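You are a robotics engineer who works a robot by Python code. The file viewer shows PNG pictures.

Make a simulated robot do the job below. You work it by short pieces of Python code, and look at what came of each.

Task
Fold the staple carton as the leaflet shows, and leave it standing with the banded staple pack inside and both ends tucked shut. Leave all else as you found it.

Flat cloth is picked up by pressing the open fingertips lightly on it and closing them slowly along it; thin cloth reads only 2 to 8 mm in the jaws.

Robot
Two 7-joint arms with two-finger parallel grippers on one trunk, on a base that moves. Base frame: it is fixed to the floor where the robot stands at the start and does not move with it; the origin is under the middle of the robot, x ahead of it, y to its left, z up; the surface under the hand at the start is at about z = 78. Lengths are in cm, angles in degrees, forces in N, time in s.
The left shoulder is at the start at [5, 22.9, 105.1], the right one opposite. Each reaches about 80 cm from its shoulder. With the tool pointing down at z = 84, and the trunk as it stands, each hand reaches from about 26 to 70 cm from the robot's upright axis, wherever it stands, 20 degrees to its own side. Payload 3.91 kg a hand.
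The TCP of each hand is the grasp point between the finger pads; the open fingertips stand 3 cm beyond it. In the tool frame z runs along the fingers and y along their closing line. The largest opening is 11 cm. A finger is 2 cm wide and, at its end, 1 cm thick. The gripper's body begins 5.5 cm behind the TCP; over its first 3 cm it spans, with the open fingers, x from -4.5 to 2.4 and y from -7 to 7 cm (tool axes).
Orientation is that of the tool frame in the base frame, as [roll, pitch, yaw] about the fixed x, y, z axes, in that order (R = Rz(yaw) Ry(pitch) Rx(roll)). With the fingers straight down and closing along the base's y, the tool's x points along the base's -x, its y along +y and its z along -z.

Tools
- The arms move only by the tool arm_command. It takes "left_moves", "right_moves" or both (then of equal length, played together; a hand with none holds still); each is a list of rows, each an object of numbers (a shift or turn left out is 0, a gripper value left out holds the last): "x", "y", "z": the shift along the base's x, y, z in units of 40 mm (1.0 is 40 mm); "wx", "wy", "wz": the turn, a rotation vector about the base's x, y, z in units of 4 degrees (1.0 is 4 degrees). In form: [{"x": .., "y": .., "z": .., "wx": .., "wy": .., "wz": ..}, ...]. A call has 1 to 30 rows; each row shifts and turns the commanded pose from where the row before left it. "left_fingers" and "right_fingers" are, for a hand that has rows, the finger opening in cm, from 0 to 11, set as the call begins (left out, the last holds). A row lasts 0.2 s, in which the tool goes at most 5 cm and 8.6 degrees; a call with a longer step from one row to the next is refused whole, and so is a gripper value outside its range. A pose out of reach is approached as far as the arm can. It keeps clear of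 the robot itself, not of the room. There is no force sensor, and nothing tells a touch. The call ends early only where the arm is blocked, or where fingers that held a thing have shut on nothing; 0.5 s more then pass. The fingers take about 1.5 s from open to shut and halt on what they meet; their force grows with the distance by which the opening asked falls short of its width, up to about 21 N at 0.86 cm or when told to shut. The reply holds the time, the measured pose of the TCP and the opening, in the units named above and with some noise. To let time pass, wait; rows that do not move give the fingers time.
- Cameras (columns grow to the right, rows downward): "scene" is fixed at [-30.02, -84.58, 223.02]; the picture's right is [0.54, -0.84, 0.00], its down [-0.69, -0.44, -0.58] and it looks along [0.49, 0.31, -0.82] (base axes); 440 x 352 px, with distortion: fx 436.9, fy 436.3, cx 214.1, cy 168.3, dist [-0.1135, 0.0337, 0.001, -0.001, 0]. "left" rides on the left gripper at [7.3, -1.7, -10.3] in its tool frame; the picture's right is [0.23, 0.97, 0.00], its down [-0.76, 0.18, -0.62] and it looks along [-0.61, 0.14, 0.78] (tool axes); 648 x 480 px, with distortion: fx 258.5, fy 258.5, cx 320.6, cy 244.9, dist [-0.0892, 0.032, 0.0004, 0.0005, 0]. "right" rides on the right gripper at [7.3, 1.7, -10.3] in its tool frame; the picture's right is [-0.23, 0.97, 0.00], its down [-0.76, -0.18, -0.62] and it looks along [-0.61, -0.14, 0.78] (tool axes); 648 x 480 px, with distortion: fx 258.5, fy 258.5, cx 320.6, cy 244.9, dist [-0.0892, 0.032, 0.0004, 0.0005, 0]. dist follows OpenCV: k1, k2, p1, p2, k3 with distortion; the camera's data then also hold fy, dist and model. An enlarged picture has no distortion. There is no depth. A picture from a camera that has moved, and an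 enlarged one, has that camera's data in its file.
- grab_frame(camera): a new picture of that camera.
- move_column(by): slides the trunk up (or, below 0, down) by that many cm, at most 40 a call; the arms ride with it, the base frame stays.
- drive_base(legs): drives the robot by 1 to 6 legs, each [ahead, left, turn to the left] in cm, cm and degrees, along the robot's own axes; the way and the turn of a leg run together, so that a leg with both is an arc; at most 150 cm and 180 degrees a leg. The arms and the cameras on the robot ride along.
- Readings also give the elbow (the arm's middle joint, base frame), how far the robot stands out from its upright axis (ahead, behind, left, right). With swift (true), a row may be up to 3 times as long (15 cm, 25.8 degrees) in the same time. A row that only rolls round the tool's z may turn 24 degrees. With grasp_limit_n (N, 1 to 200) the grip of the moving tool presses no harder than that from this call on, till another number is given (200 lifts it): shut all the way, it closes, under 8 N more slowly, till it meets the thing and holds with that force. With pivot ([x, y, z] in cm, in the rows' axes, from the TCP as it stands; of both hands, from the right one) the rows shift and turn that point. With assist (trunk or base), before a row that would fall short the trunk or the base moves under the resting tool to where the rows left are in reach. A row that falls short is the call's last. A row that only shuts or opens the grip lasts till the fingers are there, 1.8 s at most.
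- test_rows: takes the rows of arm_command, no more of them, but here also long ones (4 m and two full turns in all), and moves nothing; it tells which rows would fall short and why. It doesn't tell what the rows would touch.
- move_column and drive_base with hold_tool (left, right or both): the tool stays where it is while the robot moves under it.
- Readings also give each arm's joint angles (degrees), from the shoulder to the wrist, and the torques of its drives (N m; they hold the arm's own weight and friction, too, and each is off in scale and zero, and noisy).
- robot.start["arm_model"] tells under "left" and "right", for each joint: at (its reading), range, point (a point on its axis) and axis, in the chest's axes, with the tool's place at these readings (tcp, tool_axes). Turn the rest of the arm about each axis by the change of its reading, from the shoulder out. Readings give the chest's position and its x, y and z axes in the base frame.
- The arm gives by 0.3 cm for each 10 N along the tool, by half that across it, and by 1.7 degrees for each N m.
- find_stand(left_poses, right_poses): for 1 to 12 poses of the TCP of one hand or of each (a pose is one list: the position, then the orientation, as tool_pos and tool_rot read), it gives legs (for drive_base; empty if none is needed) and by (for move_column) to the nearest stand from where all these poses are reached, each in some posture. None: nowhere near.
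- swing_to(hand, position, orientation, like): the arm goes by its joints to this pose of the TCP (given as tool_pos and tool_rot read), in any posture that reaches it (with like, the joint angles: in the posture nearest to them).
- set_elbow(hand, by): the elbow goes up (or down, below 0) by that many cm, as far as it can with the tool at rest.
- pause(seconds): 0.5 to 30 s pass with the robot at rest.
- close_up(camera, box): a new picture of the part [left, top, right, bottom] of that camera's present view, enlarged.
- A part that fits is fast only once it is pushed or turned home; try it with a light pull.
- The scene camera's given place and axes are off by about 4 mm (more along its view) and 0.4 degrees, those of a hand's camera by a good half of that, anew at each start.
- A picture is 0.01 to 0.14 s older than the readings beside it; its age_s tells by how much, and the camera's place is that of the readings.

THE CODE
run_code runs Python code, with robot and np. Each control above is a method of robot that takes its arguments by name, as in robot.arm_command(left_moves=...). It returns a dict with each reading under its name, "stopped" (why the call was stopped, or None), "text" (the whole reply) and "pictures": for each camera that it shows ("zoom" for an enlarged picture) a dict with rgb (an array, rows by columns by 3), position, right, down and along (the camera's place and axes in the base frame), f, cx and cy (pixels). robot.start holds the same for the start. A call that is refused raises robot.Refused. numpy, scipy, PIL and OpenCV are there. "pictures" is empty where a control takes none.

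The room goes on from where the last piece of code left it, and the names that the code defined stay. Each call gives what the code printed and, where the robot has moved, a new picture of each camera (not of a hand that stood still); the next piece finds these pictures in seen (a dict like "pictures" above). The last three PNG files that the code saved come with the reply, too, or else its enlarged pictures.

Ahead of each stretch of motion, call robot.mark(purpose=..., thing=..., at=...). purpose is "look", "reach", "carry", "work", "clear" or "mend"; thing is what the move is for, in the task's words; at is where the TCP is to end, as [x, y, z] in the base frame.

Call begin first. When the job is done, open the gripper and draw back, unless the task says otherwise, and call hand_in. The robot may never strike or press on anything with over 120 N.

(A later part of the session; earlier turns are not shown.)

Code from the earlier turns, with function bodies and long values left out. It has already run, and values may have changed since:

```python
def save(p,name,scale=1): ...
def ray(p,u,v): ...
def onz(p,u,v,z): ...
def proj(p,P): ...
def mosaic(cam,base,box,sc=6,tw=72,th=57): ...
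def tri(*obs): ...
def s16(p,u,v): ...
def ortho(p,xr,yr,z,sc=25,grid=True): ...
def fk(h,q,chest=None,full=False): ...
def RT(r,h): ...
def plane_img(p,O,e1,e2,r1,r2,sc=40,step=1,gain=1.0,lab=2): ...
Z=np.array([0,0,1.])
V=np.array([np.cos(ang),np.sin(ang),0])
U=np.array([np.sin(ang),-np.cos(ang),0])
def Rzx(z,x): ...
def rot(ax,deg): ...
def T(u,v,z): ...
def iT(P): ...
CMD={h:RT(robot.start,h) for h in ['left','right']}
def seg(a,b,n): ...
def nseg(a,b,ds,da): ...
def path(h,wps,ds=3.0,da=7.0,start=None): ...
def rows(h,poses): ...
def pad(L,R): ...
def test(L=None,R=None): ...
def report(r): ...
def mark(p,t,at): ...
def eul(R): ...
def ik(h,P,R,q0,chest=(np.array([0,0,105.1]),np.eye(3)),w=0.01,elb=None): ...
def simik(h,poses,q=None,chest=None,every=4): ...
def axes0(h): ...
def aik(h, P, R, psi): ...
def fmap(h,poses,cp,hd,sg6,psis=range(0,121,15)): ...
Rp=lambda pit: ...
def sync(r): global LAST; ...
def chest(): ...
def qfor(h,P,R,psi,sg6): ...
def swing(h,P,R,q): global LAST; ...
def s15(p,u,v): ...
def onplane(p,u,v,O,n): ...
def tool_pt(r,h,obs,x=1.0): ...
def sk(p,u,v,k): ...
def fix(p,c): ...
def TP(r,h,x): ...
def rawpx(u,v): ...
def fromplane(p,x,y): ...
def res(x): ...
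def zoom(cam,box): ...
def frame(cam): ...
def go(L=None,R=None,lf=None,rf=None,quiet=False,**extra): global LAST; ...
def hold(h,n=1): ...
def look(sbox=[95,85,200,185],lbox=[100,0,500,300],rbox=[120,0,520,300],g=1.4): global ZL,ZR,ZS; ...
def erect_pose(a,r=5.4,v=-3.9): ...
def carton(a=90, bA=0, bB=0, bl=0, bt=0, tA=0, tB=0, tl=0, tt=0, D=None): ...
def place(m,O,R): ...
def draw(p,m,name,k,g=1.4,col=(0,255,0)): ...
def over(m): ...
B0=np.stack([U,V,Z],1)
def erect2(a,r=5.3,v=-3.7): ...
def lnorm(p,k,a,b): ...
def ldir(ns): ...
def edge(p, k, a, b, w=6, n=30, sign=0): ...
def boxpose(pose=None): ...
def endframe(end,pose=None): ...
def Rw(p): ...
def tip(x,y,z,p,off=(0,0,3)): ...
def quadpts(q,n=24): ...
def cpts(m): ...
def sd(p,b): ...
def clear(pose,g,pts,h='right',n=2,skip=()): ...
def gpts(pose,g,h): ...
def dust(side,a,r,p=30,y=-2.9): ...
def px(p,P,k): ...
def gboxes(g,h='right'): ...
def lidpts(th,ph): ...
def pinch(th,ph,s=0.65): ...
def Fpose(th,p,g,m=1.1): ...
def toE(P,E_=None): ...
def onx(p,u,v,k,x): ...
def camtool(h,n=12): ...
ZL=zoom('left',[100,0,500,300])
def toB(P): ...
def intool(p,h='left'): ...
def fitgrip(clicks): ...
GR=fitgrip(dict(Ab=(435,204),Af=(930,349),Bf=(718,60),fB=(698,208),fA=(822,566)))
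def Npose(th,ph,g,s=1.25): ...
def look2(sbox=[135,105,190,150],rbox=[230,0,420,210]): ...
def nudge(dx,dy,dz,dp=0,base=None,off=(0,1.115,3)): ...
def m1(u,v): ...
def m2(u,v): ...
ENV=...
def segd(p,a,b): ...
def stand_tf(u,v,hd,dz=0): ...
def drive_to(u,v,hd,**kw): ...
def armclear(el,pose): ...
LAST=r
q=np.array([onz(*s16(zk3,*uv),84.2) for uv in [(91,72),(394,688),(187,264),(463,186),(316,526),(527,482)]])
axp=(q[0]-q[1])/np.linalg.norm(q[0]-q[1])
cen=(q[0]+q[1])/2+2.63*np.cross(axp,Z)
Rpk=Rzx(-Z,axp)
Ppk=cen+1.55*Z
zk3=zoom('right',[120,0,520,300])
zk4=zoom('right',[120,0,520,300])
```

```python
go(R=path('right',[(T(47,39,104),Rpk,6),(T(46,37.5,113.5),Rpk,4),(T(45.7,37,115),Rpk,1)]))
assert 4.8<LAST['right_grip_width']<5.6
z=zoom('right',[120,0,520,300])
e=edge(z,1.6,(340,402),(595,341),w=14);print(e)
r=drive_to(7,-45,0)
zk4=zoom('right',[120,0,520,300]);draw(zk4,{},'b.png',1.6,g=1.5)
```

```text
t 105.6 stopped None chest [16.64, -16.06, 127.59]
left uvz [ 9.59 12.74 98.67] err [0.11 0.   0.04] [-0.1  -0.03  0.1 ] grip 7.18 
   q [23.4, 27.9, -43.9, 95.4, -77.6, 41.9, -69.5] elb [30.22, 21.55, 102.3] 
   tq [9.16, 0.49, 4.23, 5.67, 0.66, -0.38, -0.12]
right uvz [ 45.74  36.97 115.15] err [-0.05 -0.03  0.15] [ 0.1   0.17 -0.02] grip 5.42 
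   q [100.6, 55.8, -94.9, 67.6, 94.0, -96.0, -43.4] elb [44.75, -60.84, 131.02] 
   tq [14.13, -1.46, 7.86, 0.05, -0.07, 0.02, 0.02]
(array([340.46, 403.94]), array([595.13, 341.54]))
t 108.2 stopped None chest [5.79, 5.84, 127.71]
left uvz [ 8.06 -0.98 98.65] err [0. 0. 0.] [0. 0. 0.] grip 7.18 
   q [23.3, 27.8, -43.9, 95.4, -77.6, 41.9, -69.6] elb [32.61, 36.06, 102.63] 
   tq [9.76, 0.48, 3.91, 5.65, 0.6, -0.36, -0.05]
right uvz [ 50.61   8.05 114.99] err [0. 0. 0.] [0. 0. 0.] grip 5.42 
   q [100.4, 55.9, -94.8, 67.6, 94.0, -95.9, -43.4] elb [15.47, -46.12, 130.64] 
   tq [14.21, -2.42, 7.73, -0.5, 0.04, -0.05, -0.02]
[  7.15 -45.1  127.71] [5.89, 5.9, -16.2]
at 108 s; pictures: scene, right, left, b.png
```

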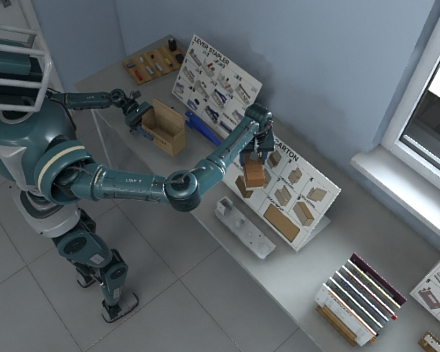

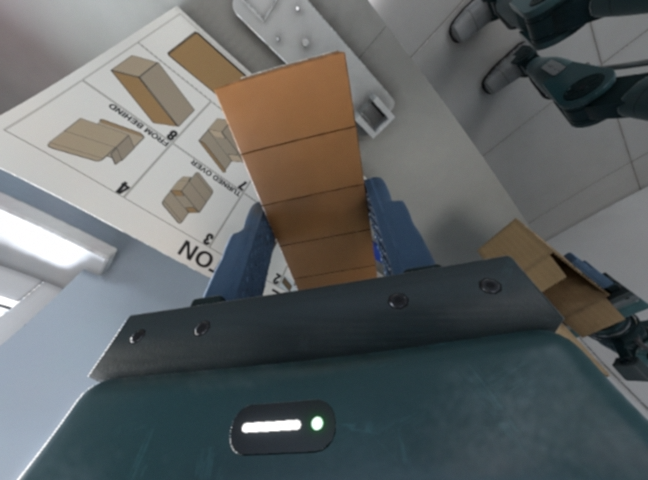

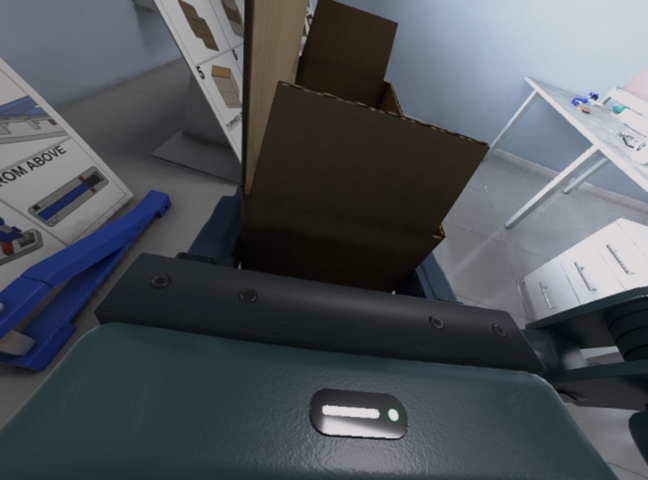

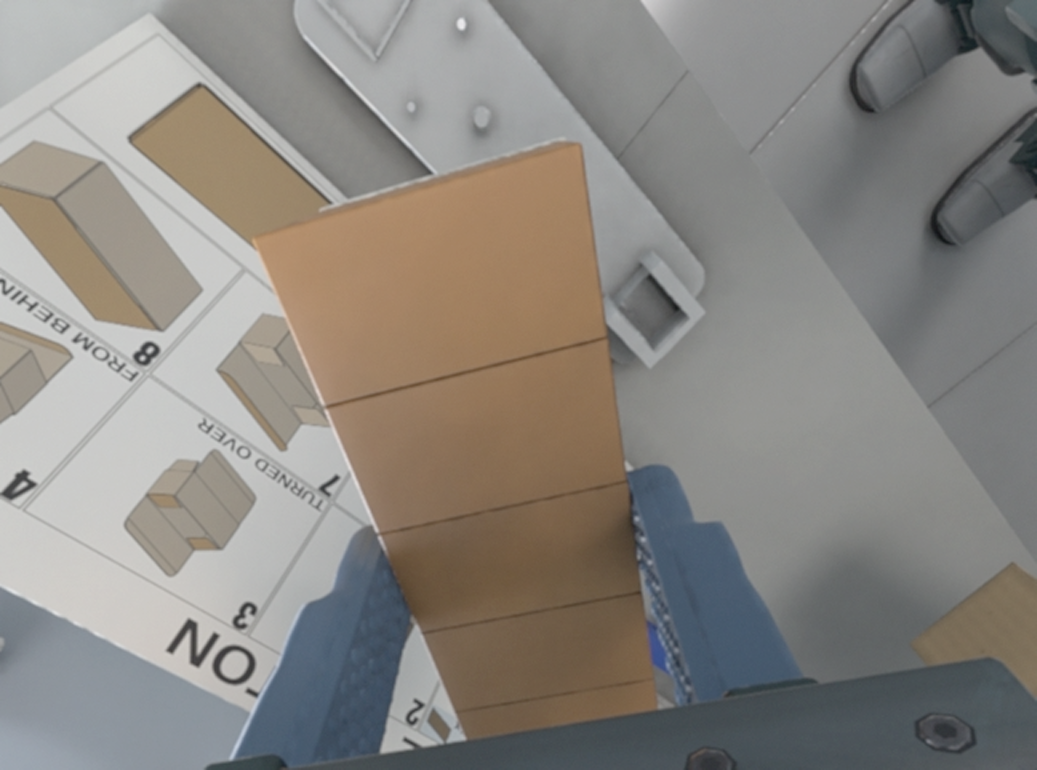

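```python
Pg_,Rg_=RT(LAST,'right')
for zt in [1.3,1.5]:
    print(np.array([Rg_.T@(onplane(*s16(zk4,*uv),Pg_+zt*Rg_[:,2],Rg_[:,2])-Pg_) for uv in [(254,240),(582,147),(459,711),(654,680)]]).ravel())
Rup=rot(Z,10)@rot(V,-0.4)@np.stack([U,Z,-V],1)@GR[1].T
Pt=T(10,0.8,0);Pt[2]=78.32-(Rup@GR[0])[2];LT=(Pt,Rup);print(iT(Pt))
E=endframe('t',LT)
ENV['table']=quadpts([T(-30,-6,78),T(40,-6,78),T(40,20,78),T(-30,20,78)],80)
print(clear(LT,7.2,ENV,'left'))
pL=path('left',[(Pt+2*Z,Rup,8),(Pt+0.45*Z,Rup,3)])
pR=path('right',[(*tip(11,-11,11,2),12),(*tip(7.6,-10,5.8,0),3)])
def packpts(pose):
    s=np.stack(np.meshgrid(np.linspace(-6.9,6.9,15),np.linspace(-2.7,2.7,6),np.linspace(1.45,7.7,6)),-1).reshape(-1,3);return s@pose[1].T+pose[0]
def packclear(pose,pts): return min((round(float(sd((p-pose[0])@pose[1],(np.array([-6.95,-2.7,1.45]),np.array([6.95,2.7,7.7]))).min()),2),k) for k,p in pts.items())
pts=cpts(place(carton(bA=90,bB=90,bl=90,bt=90),*boxpose(LT)));pts.update(ENV)
print([packclear(p,pts) for p in pR])
mark('carry','staple carton and banded staple pack',Pt)
go(pL,pR)
look(sbox=[145,125,225,195],rbox=[100,0,520,310])
over(place(carton(a=90.5,bA=90,bB=90,bl=90,bt=90),*boxpose()))
```

```text
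[ 6.9  -2.68  1.3   6.86  2.59  1.3  -4.07 -2.59  1.3  -4.11  2.56  1.3 ]
[ 6.9  -2.75  1.5   6.86  2.61  1.5  -4.26 -2.66  1.5  -4.31  2.57  1.5 ]
[10.    0.8  82.26]
[(0.91, 'table', 'cam2'), (1.3, 'mag', 'wrist')]
[(13.37, 'leaf1'), (13.96, 'leaf1'), (14.55, 'leaf1'), (14.54, 'tt'), (12.15, 'tt'), (9.61, 'tt'), (6.92, 'tt'), (5.03, 'tt'), (5.07, 'tt'), (5.51, 'tB'), (4.54, 'tB'), (3.72, 'tB'), (2.26, 'tB'), (1.51, 'tB'), (1.21, 'front')]
t 111.7 stopped None chest [5.84, 6.05, 127.66]
left uvz [ 9.88  0.76 82.71] err [-0.01  0.13  0.  ] [-0.15 -0.05  0.19] grip 7.18 
   q [21.7, 9.3, -38.4, 54.4, -66.3, 51.8, -108.7] elb [30.37, 26.64, 99.87] 
   tq [9.48, -1.32, 2.17, 5.83, 0.71, 0.27, -0.04]
right uvz [15.83 -4.87 94.97] err [0.02 0.17 0.05] [-0.12 -0.19  0.1 ] grip 5.42 
   q [80.3, 29.4, -103.8, 104.8, 76.3, -74.8, -21.9] elb [26.64, -38.14, 122.52] 
   tq [13.73, 0.3, 8.17, 1.84, 0.04, -0.05, 0.03]
at 112 s; pictures: scene, right, left, a.png, b.png, c.png
```

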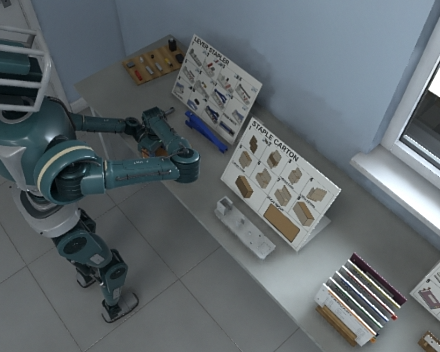

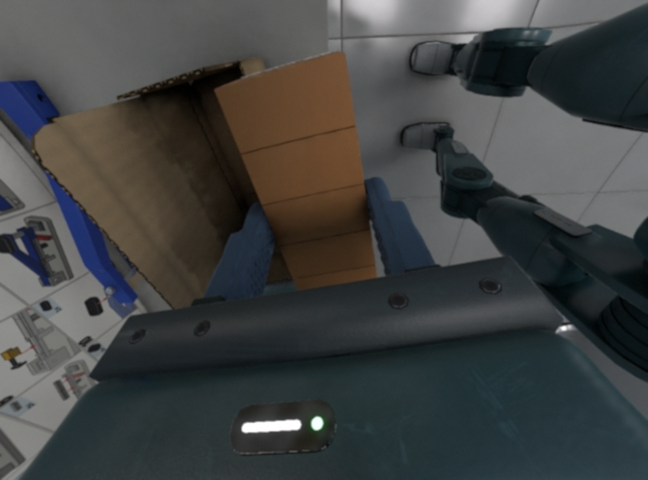

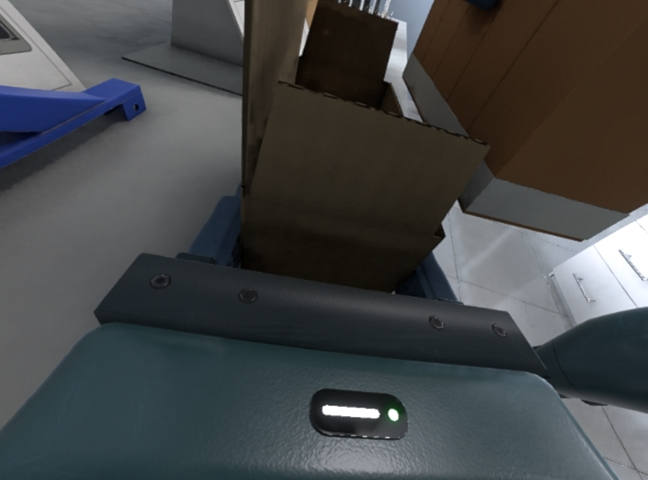

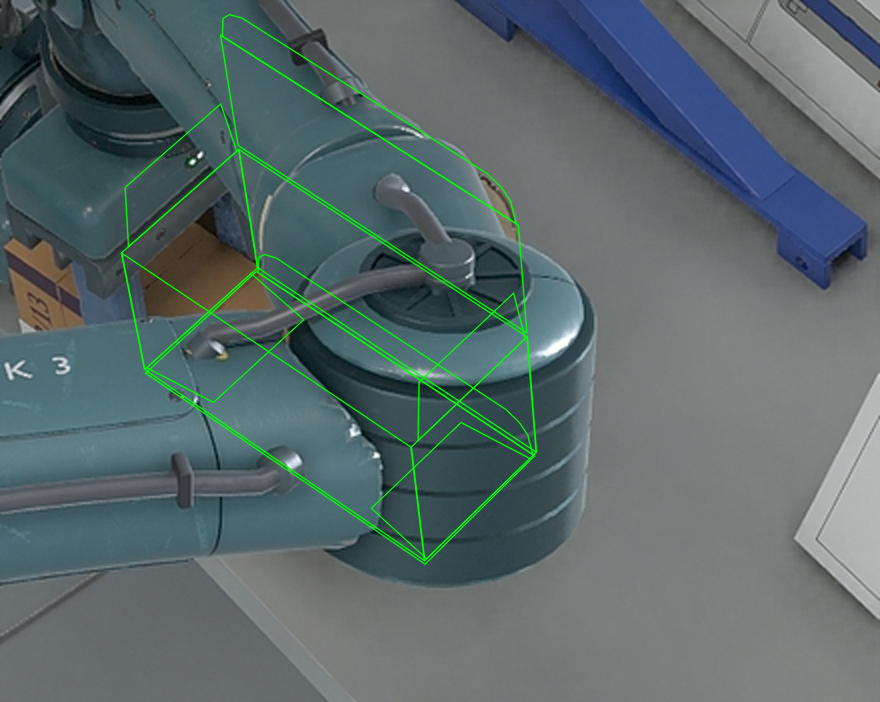

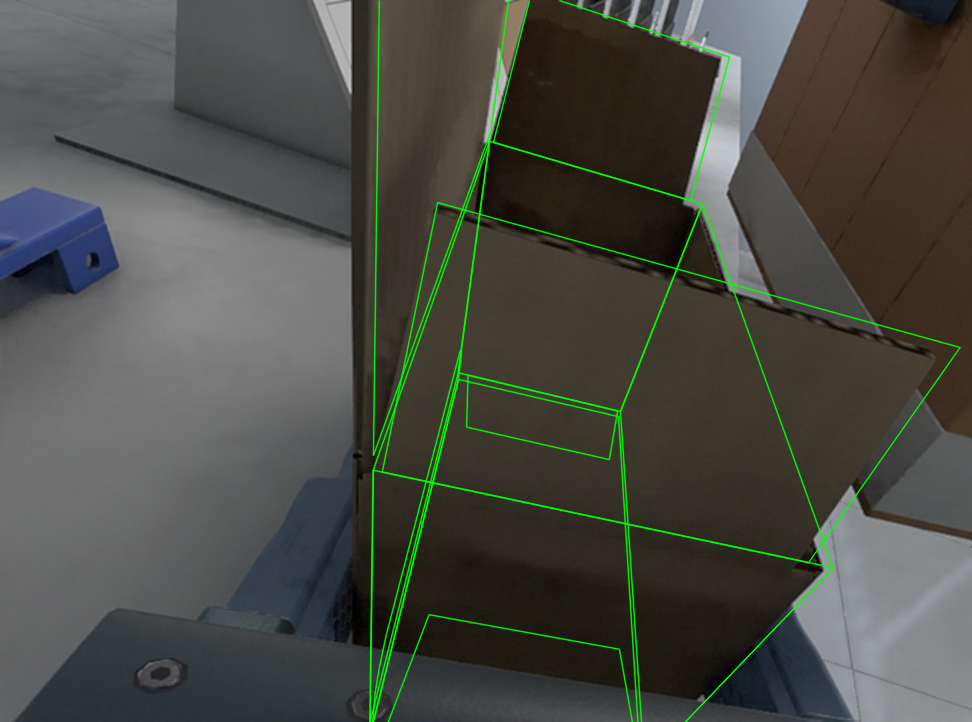

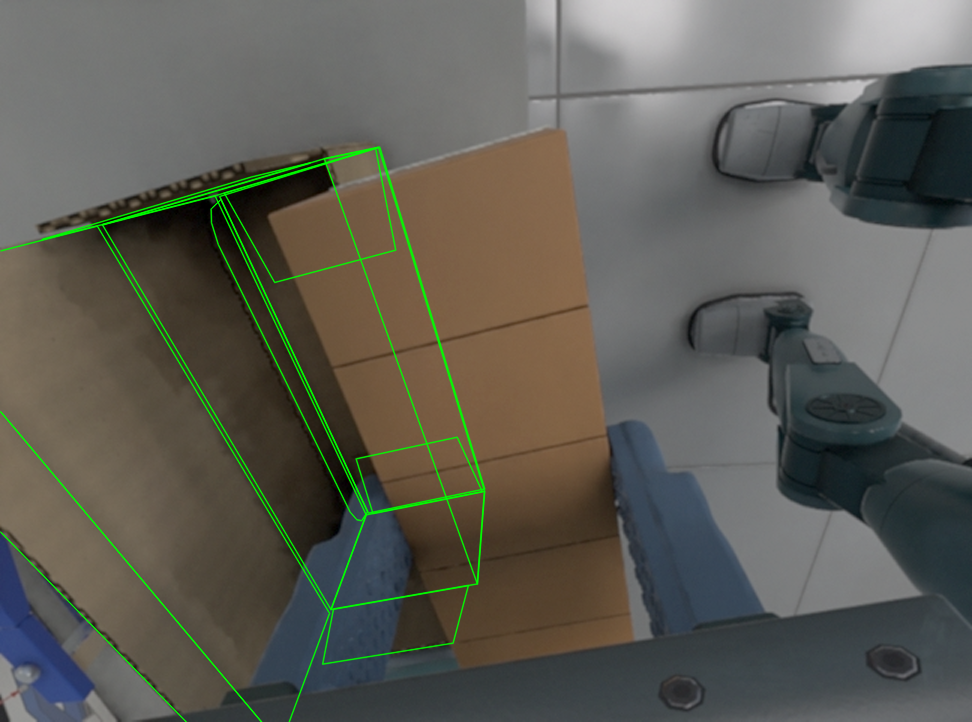

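```python
go(path('left',[(Pt-0.05*Z,Rup,3)]),path('right',[(*tip(7.72,-3.75,5.45,1),4)]))
def look3(rbox=[100,0,520,310],lbox=[150,0,550,300],m=None):
    global ZL,ZR
    ZL=zoom('left',lbox);ZR=zoom('right',rbox)
    draw(ZL,m or {},'b.png',1.5,g=1.7);draw(ZR,m or {},'c.png',1.5,g=1.7)
look3()
```

```text
t 113.0 stopped None chest [5.84, 6.05, 127.66]
left uvz [10.02  0.95 82.33] err [ 0.13 -0.06  0.12] [-0.02  0.21  0.12] grip 7.18 
   q [22.0, 8.6, -38.2, 52.5, -65.8, 52.4, -109.9] elb [30.59, 26.23, 99.5] 
   tq [9.06, -1.06, 1.97, 4.73, 0.35, 0.09, -0.2]
right uvz [14.77  1.27 94.65] err [0.06 0.27 0.08] [0.01 0.1  0.1 ] grip 5.42 
   q [79.5, 23.7, -101.4, 89.4, 79.2, -74.4, -32.0] elb [28.59, -35.79, 121.96] 
   tq [15.29, 0.39, 8.26, 1.39, -0.09, 0.06, 0.05]
at 113 s; pictures: scene, right, left, b.png, c.png
```

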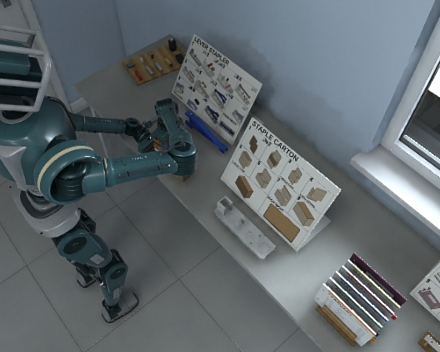

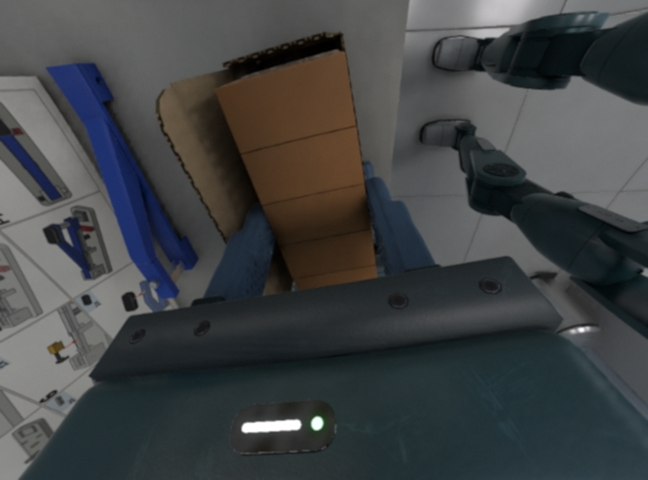

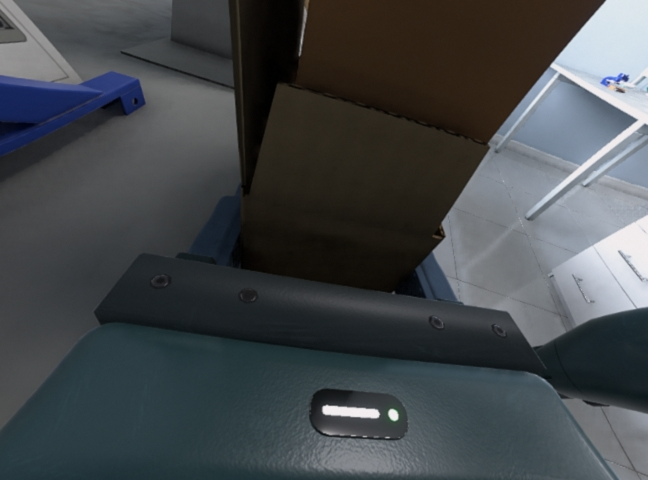

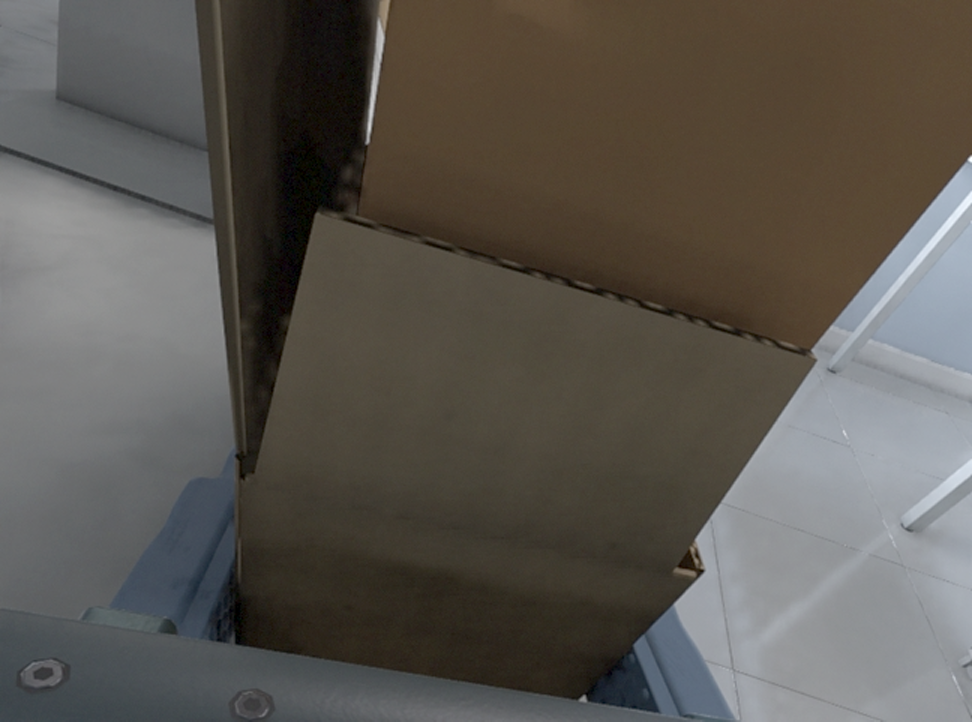

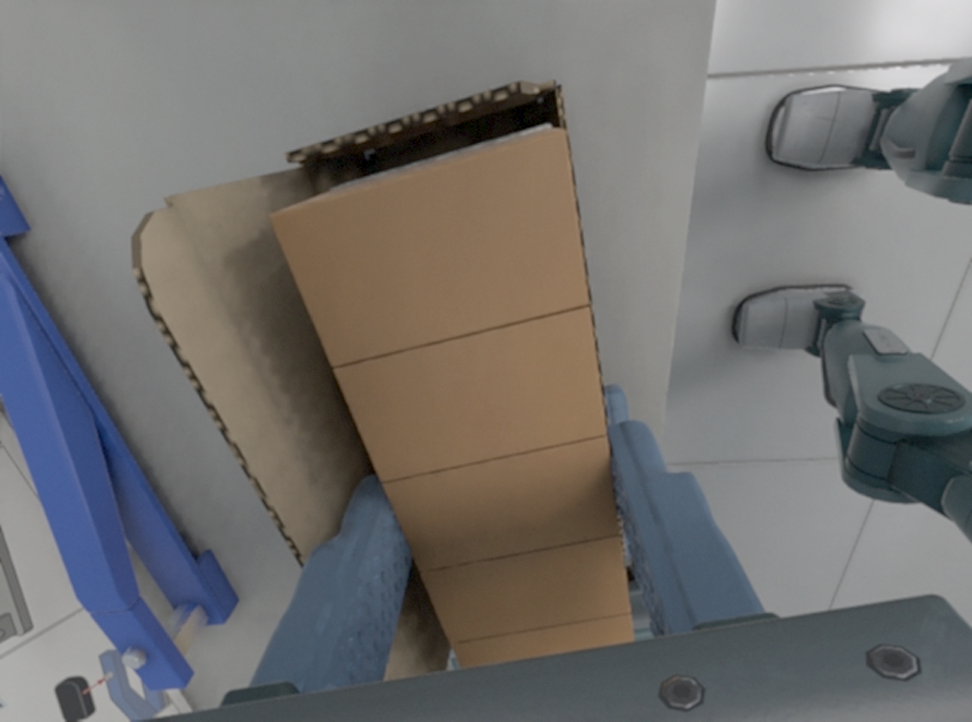

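```python
E=endframe('t')
Pg_,Rg_=RT(LAST,'right')
rc=Rg_.T@(onz(*s15(ZR,555,92),E[0][2])-Pg_);print('front-B inner corner in tool',rc,'tip',toE(TP(LAST,'right',[0,0,3])))
print('left view: pack edges',onx(ZL,358,214,1.5,0.8),onx(ZL,812,349,1.5,0.8))
assert rc[0]>7.25 and rc[0]<8.1 and 2.85<rc[1]<3.8
mark('carry','banded staple pack',tip(7.7,-3.6,0.45,4)[0])
go(R=[tip(7.7,-3.6,4.8,2),tip(7.7,-3.6,3.8,3),tip(7.7,-3.6,2.7,4),tip(7.7,-3.6,1.7,4)])
look3()
```

```text
front-B inner corner in tool [7.68 3.12 8.53] tip [ 7.41 -3.91  5.45]
left view: pack edges [ 0.8  -1.02  2.92] [ 0.8  -6.57  2.82]
t 114.3 stopped None chest [5.82, 6.05, 127.66]
left uvz [10.02  0.98 82.29] err [ 0.16 -0.07  0.08] [0.1  0.56 0.26] grip 7.18 
   q [22.1, 8.7, -38.3, 52.6, -66.0, 52.1, -109.2] elb [30.59, 26.23, 99.5] 
   tq [9.31, -0.12, 0.87, 5.35, 0.04, 0.5, -0.3]
right uvz [15.05  1.47 91.24] err [0.01 0.   0.34] [-0.08 -0.2   0.08] grip 5.42 
   q [75.9, 23.5, -103.2, 88.3, 73.1, -69.6, -30.6] elb [28.29, -35.51, 119.98] 
   tq [14.74, -0.64, 7.71, 0.81, -0.36, 0.25, 0.04]
at 114 s; pictures: scene, right, b.png, c.png
```

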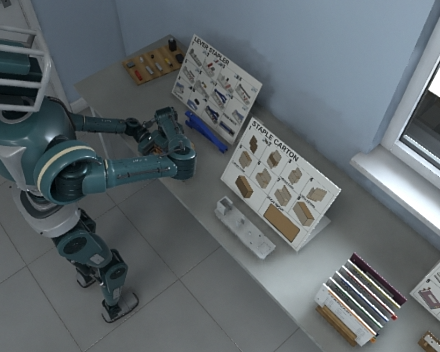

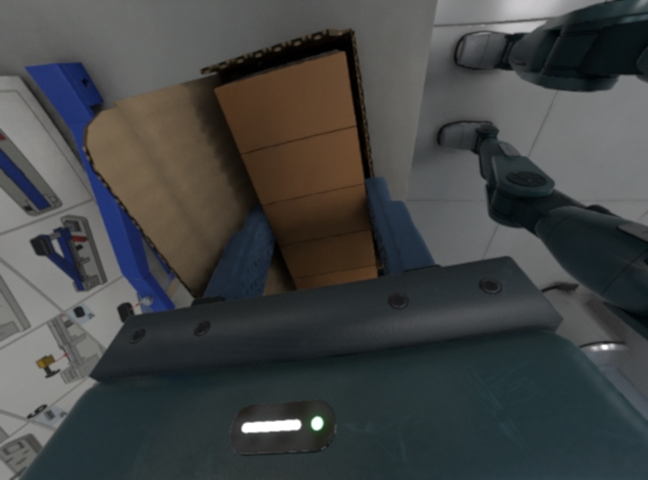

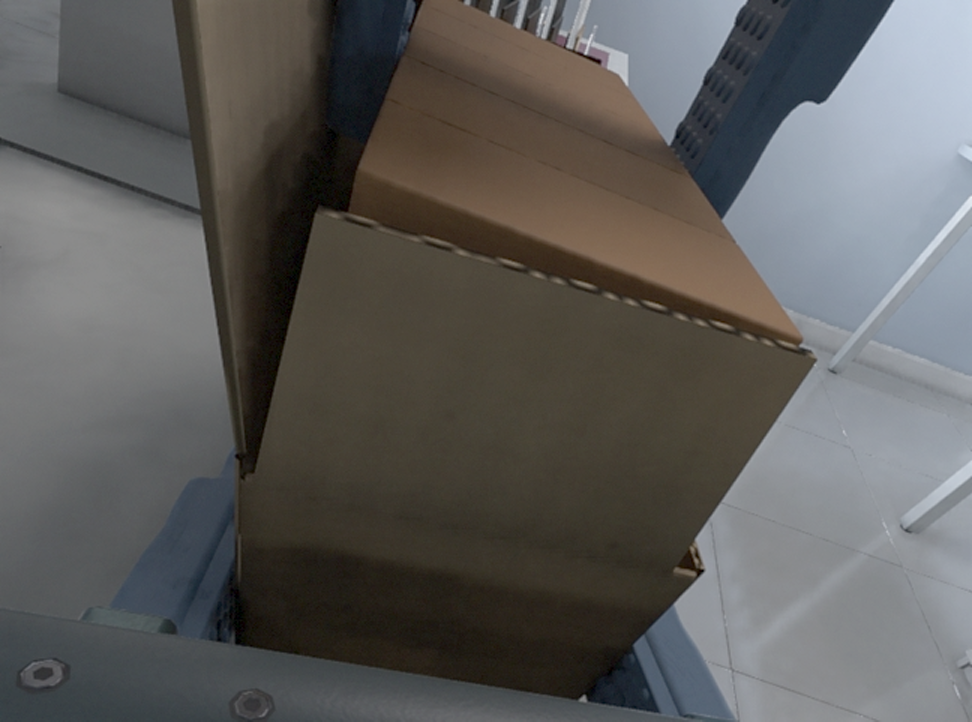

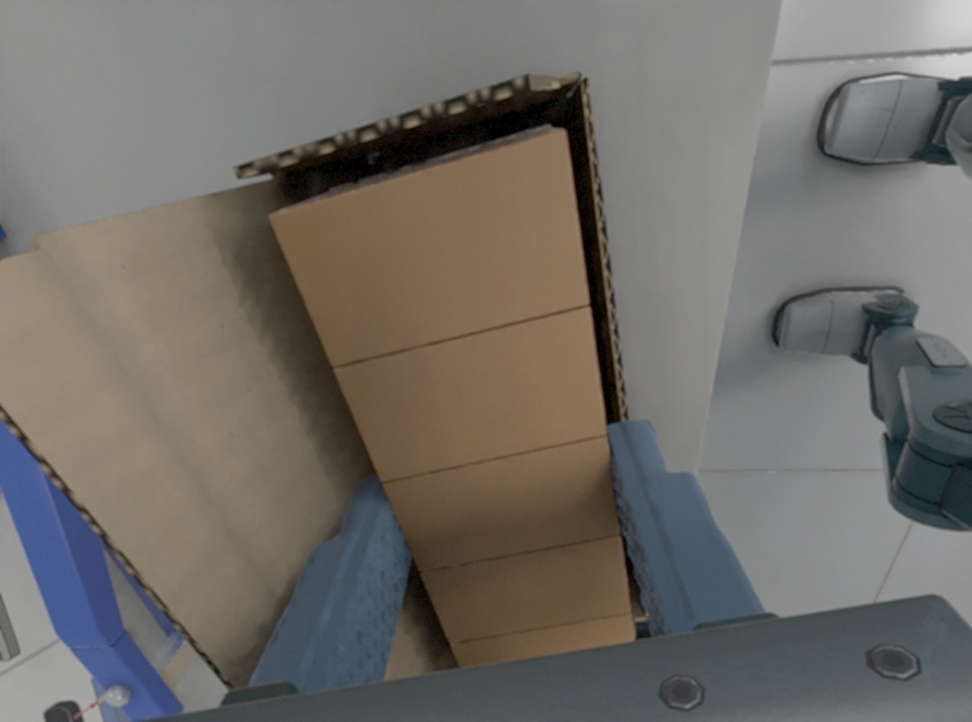

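```python
go(R=[tip(7.7,-3.65,0.9,4),tip(7.7,-3.65,0.3,4)])
print('N',toE(TP(LAST,'right',[0,3.2,3])))
try:
    go(R=hold('right',4),rf=4.9,grasp_limit_n=2)
except RuntimeError as e: print(e)
look3()
```

```text
t 115.1 stopped None chest [5.74, 5.99, 127.61]
left uvz [ 9.92  0.9  82.12] err [ 0.11  0.05 -0.09] [0.11 0.69 0.27] grip 7.18 
   q [22.2, 8.8, -38.4, 52.6, -66.1, 52.2, -108.9] elb [30.42, 26.39, 99.47] 
   tq [8.07, -1.05, 0.92, 5.48, 0.24, 0.74, -0.5]
right uvz [14.88  1.35 89.65] err [-0.    0.21  0.15] [ 0.03 -0.11  0.18] grip 5.42 
   q [75.3, 22.8, -104.8, 87.1, 72.8, -67.6, -30.5] elb [28.66, -35.03, 119.85] 
   tq [14.28, -0.31, 7.44, 0.51, -0.56, 0.31, 0.07]
N [ 7.5  -6.86  0.23]
t 116.4 stopped None chest [5.74, 5.99, 127.61]
left uvz [ 9.93  0.88 82.13] err [ 0.09  0.05 -0.08] [0.3  0.55 0.16] grip 7.18 
   q [22.2, 8.8, -38.4, 52.7, -66.1, 52.2, -109.1] elb [30.42, 26.39, 99.47] 
   tq [8.22, -0.9, 1.06, 5.68, 0.21, 0.61, -0.32]
right uvz [14.92  1.33 89.52] err [-0.03  0.18  0.02] [ 0.04 -0.01  0.18] grip 5.46 
   q [75.1, 22.8, -104.8, 86.9, 72.8, -67.5, -30.8] elb [28.22, -35.21, 119.83] 
   tq [15.9, -0.37, 8.32, 0.2, -0.55, 0.26, 0.02]
at 116 s; pictures: scene, right, b.png, c.png
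```

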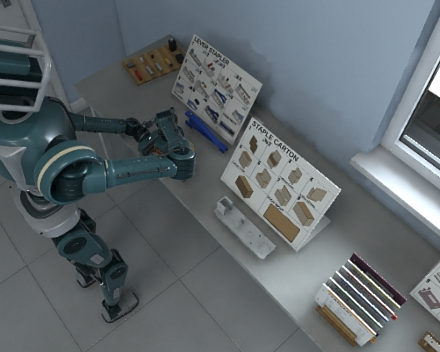

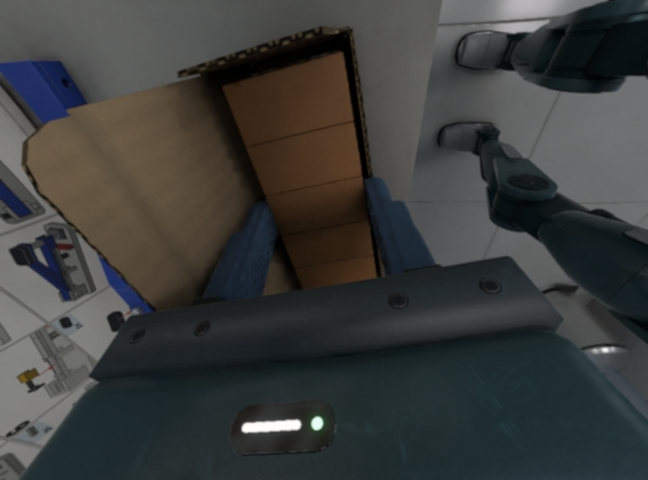

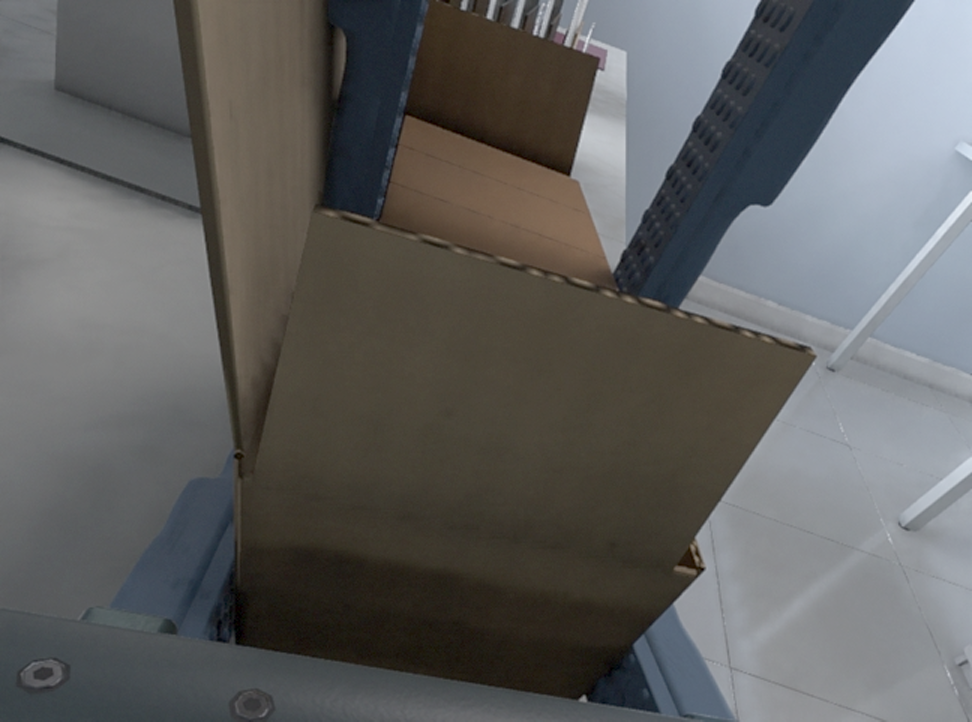

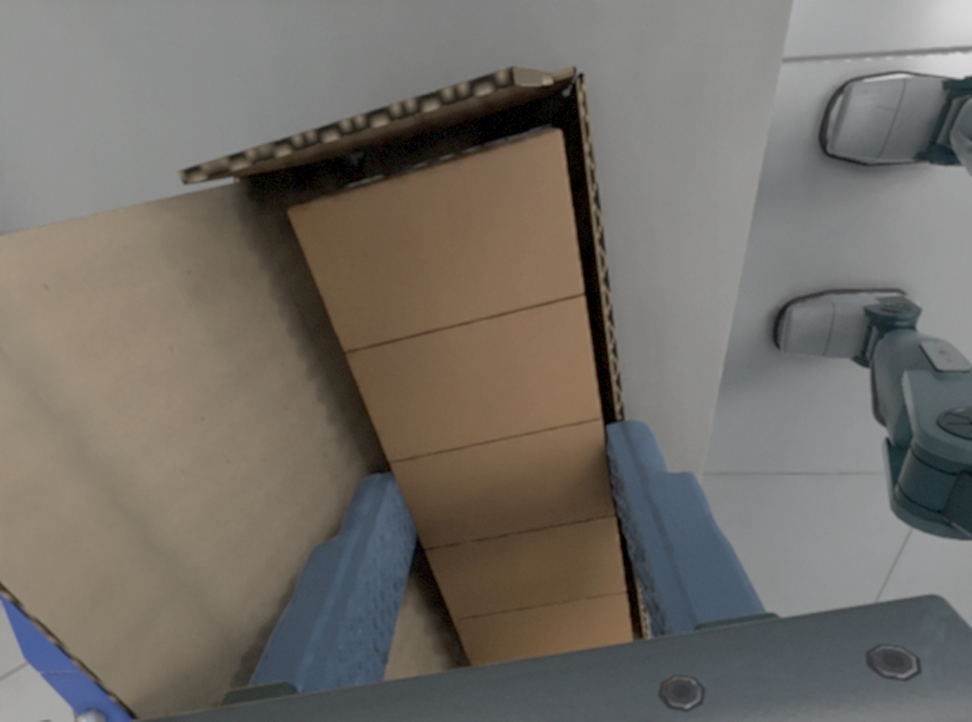

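```python
mark('clear','banded staple pack',tip(7,-4.5,4.5,12)[0])
go(R=hold('right',2),rf=5.9,grasp_limit_n=200)
look3();Zov=(ZL,ZR)
draw(ZR,{},'a.png',1.5,g=1.7)
go(R=[tip(7.7,-3.9,1.8,5),tip(7.3,-4.3,3.6,9),tip(6.5,-4.4,5,14)],rf=0)
look3()
```

```text
t 117.1 stopped None chest [5.73, 6.0, 127.61]
left uvz [ 9.88  0.94 82.1 ] err [ 0.16  0.08 -0.11] [0.39 0.39 0.35] grip 7.18 
   q [22.1, 8.8, -38.4, 52.8, -66.2, 51.9, -109.0] elb [30.42, 26.39, 99.47] 
   tq [7.96, -1.56, 0.62, 5.78, 0.29, 1.13, -0.36]
right uvz [14.92  1.35 89.55] err [-0.01  0.17  0.05] [0.17 0.28 0.38] grip 5.76 
   q [75.1, 22.8, -104.6, 86.7, 73.2, -67.7, -31.3] elb [28.22, -35.21, 119.83] 
   tq [14.55, 0.07, 7.33, -0.1, -0.78, 0.35, 0.06]
t 118.2 stopped None chest [5.74, 6.01, 127.61]
left uvz [ 9.91  0.84 82.11] err [ 0.06  0.08 -0.1 ] [0.27 0.1  0.01] grip 7.18 
   q [22.1, 8.8, -38.5, 52.8, -66.3, 52.1, -109.3] elb [30.46, 26.33, 99.76] 
   tq [8.71, -0.79, 0.78, 5.74, 0.36, 0.64, -0.15]
right uvz [13.96 -0.04 94.29] err [0.03 0.12 0.18] [-0.05  0.   -0.02] grip 0.0 
   q [79.1, 26.6, -104.3, 101.5, 62.3, -69.2, -17.7] elb [27.6, -36.83, 121.86] 
   tq [11.27, -0.51, 6.4, 1.18, -0.26, 0.16, 0.01]
at 118 s; pictures: scene, right, a.png, b.png, c.png
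```

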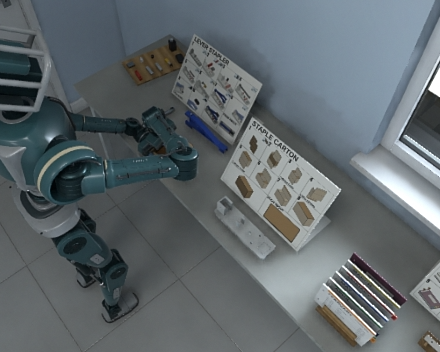

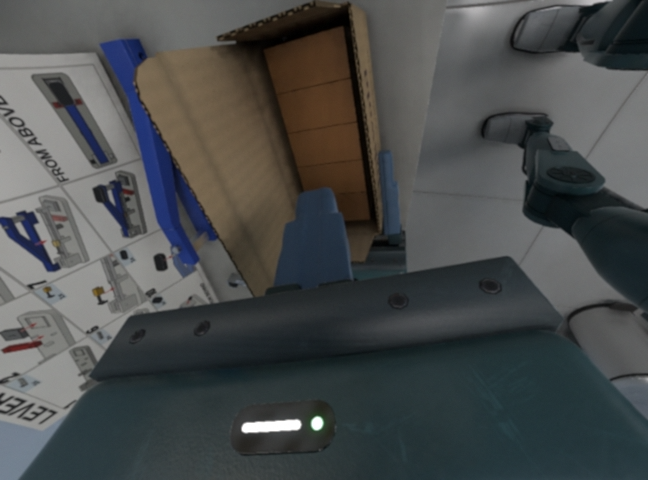

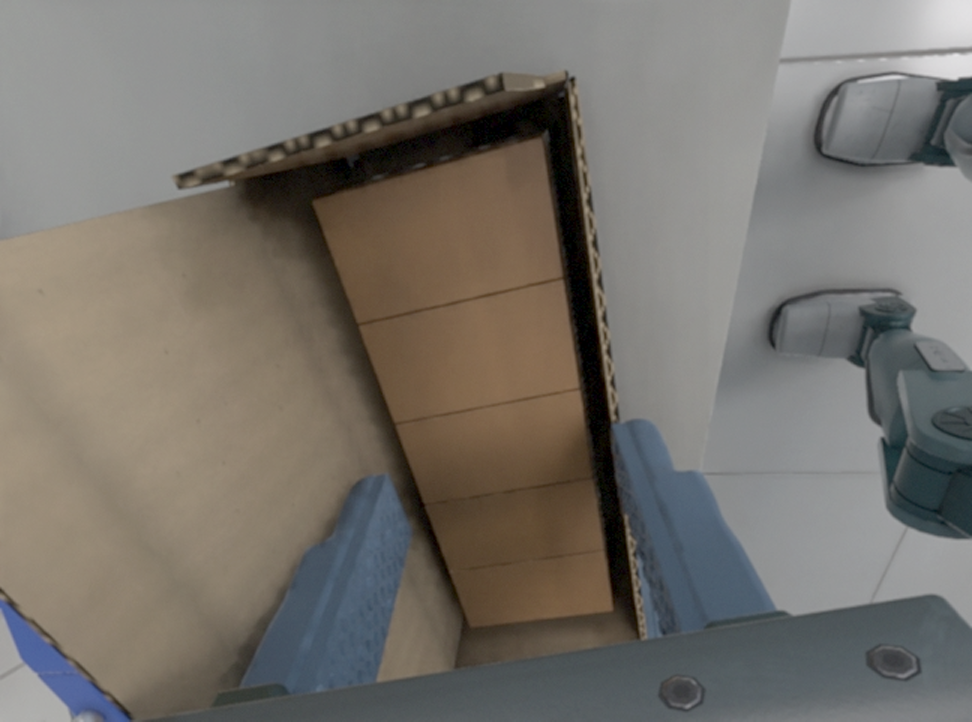

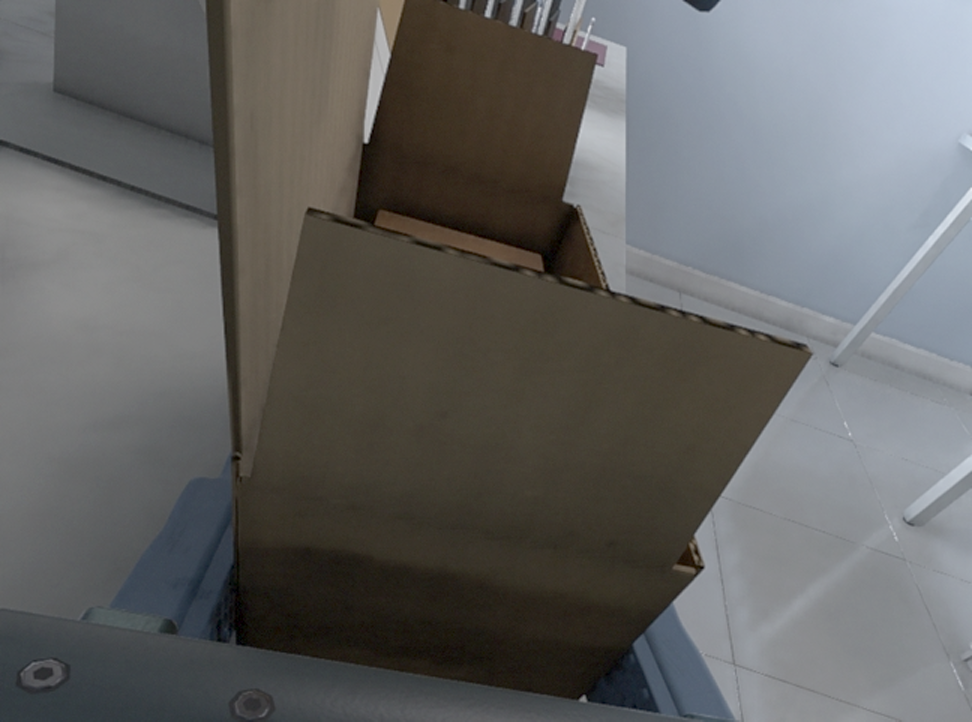

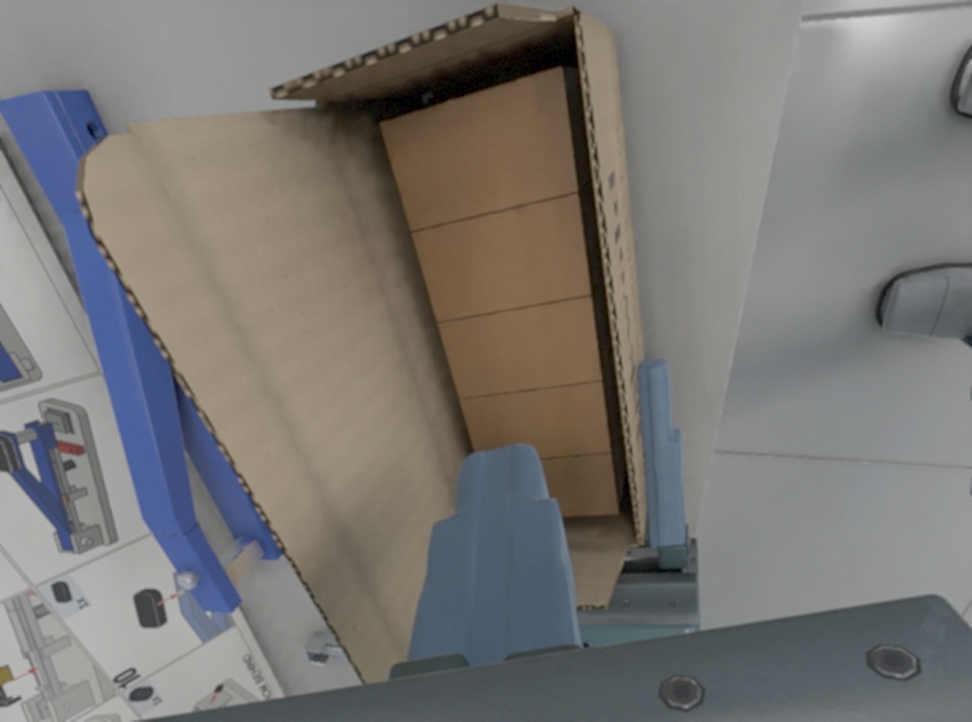

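```python
E=endframe('t');print(iT(E[0]),B0.T@E[1])
for n,o in dict(packBf=[s15(ZL,541,255),s15(ZR,562,67),s15(Zov[1],541,137)],packBb=[s15(ZL,379,209),s15(ZR,380,123),s15(Zov[1],312,201)],rimBf=[s15(ZL,575,206),s15(ZR,575,12),s15(Zov[1],569,81)],tBf=[s15(ZL,596,54),s15(ZR,498,15)],rimAf=[s15(ZL,698,567),s15(ZR,636,545)],tAf=[s15(ZL,805,346),s15(ZR,609,605)],rimBb=[s15(ZL,364,144),s15(ZR,316,104)]).items():
    t=tri(*o);print(n,toE(t[0]),t[1])
print('packA',toE(onz(*s15(ZR,618,513),E[0][2]-1.35)),'pack B',toE(onz(*s15(ZR,562,67),E[0][2]-1.35)))
print('lid crease end',onx(ZR,129,124,1.5,15.15),'tip',onx(ZR,81,190,1.5,13.75))
seq=[(5,2.3),(30,2.4),(55,2.8),(80,3.5),(100,2.0),(114,2.3),(124,2.4)]
p1=[tip(3.5,-3.8,4.8,20),tip(0.5,-3.3,4.7,26),tip(-1.8,-3,4.4,30),dust('A',-15,2.3)]
p2=[dust('A',a,r,y=-2.9) for a,r in seq]
pts=cpts(place(carton(),*boxpose()));pts.update(gpts(RT(LAST,'left'),7.2,'left'))
print([clear(p,0,pts,n=1)[0] for p in p1],[clear(p,0,pts,skip=('tA',),n=1)[0] for p in p2]);test(R=p1+p2)
```

```text
[ 6.76  3.74 85.93] [[ 0.98 -0.17 -0.  ]
 [ 0.17  0.98  0.  ]
 [ 0.   -0.    1.  ]]
packBf [14.56 -5.92 -1.44] [0.06, 0.1, 0.16]
packBb [14.59 -0.58 -1.39] [0.06, 0.11, 0.16]
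rimBf [15.32 -6.6  -0.09] [0.05, 0.11, 0.15]
tBf [15.39 -5.71  3.35] [0.03, 0.03]
rimAf [ 0.05 -6.69 -0.06] [0.03, 0.03]
tAf [ 0.09 -5.91  3.3 ] [0.08, 0.08]
rimBb [15.34  0.23 -0.02] [0.12, 0.12]
packA [ 0.75 -5.92 -1.36] pack B [14.59 -6.02 -1.4 ]
lid crease end [15.15 -0.5   7.89] tip [13.75 -8.68 17.29]
[(2.74, 'tA', 'tip+'), (0.92, 'tA', 'tip+'), (0.94, 'Hcam', 'fin-'), (0.79, 'tA', 'tip+')] [(1.78, 'Hcam', 'fin-'), (2.04, 'tl', 'tip-'), (1.68, 'A', 'tip+'), (1.58, 'A', 'tip+'), (2.0, 'A', 'tip+'), (1.9, 'front', 'fin+'), (1.59, 'front', 'fin+')]
every row is in reach
at 118 s; pictures: scene
```

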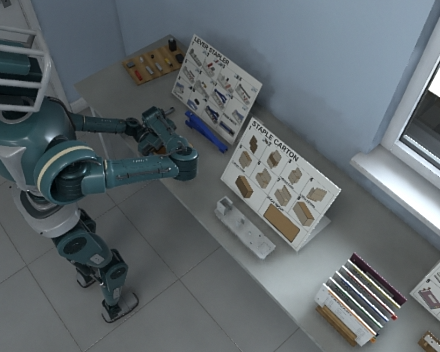

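```python
seq=[(5,2.3),(30,2.4),(55,2.8),(80,3.5),(100,2.0),(112,2.3),(121,2.4)]
p1=[tip(3.5,-3.8,4.8,20),tip(0.5,-3.5,4.6,26),tip(-1.6,-3.3,4.3,30),tip(-1.6,-3.0,2.6,30)]
p2=[dust('A',a,r,y=-2.9) for a,r in seq]
mark('reach','top dust flap of the staple carton',p1[-1][0])
go(R=p1,quiet=True)
assert np.linalg.norm(RT(LAST,'right')[0]-CMD['right'][0])<0.45
mark('work','top dust flap of the staple carton',p2[-1][0])
go(R=p2)
look3();ZA=(ZL,ZR)
p3=[tip(3.6,-3,0.8,30),tip(5.5,-3.2,3.3,30),tip(9.5,-3.4,4.7,30),tip(13.5,-3.3,5,30),tip(17,-3,4.6,30),dust('B',-15,2.3)]
mark('reach','second top dust flap of the staple carton',p3[-1][0])
go(R=p3)
look3(m=place(carton(tA=62),*boxpose()));draw(ZA[0],place(carton(tA=114),*boxpose()),'a.png',1.5,g=1.7)
```

```text
t 121.2 stopped None chest [5.71, 6.0, 127.66]
left uvz [ 9.99  0.88 82.19] err [ 0.08 -0.01 -0.02] [0.39 0.32 0.04] grip 7.13 
   q [22.2, 8.7, -38.5, 52.5, -66.2, 52.3, -109.3] elb [30.79, 26.26, 99.66] 
   tq [10.37, -1.04, 1.34, 6.66, 0.63, 0.52, -0.25]
right uvz [10.62 -0.02 88.23] err [0.02 0.   0.35] [ 0.09 -0.54 -0.01] grip 0.0 
   q [71.0, 20.8, -111.8, 99.7, 32.2, -63.5, 1.9] elb [28.36, -33.76, 117.24] 
   tq [8.66, -0.52, 4.14, 1.17, -0.05, -0.07, 0.04]
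t 122.9 stopped None chest [5.73, 5.99, 127.63]
left uvz [ 9.99  0.87 82.21] err [ 0.07 -0.01  0.  ] [0.27 0.18 0.12] grip 7.13 
   q [22.1, 8.8, -38.5, 52.8, -66.2, 52.2, -109.3] elb [30.46, 26.32, 99.68] 
   tq [10.69, -1.53, 2.42, 5.65, 0.75, 0.44, -0.22]
right uvz [24.3   2.29 91.24] err [-0.09  0.01  0.09] [ 0.01 -0.33 -0.01] grip 0.0 
   q [77.9, 43.9, -113.8, 108.2, 36.0, -52.5, -10.7] elb [20.35, -43.2, 121.93] 
   tq [10.15, 0.93, 6.07, 1.71, -0.43, 0.02, 0.07]
at 123 s; pictures: scene, right, b.png, c.png, a.png
```

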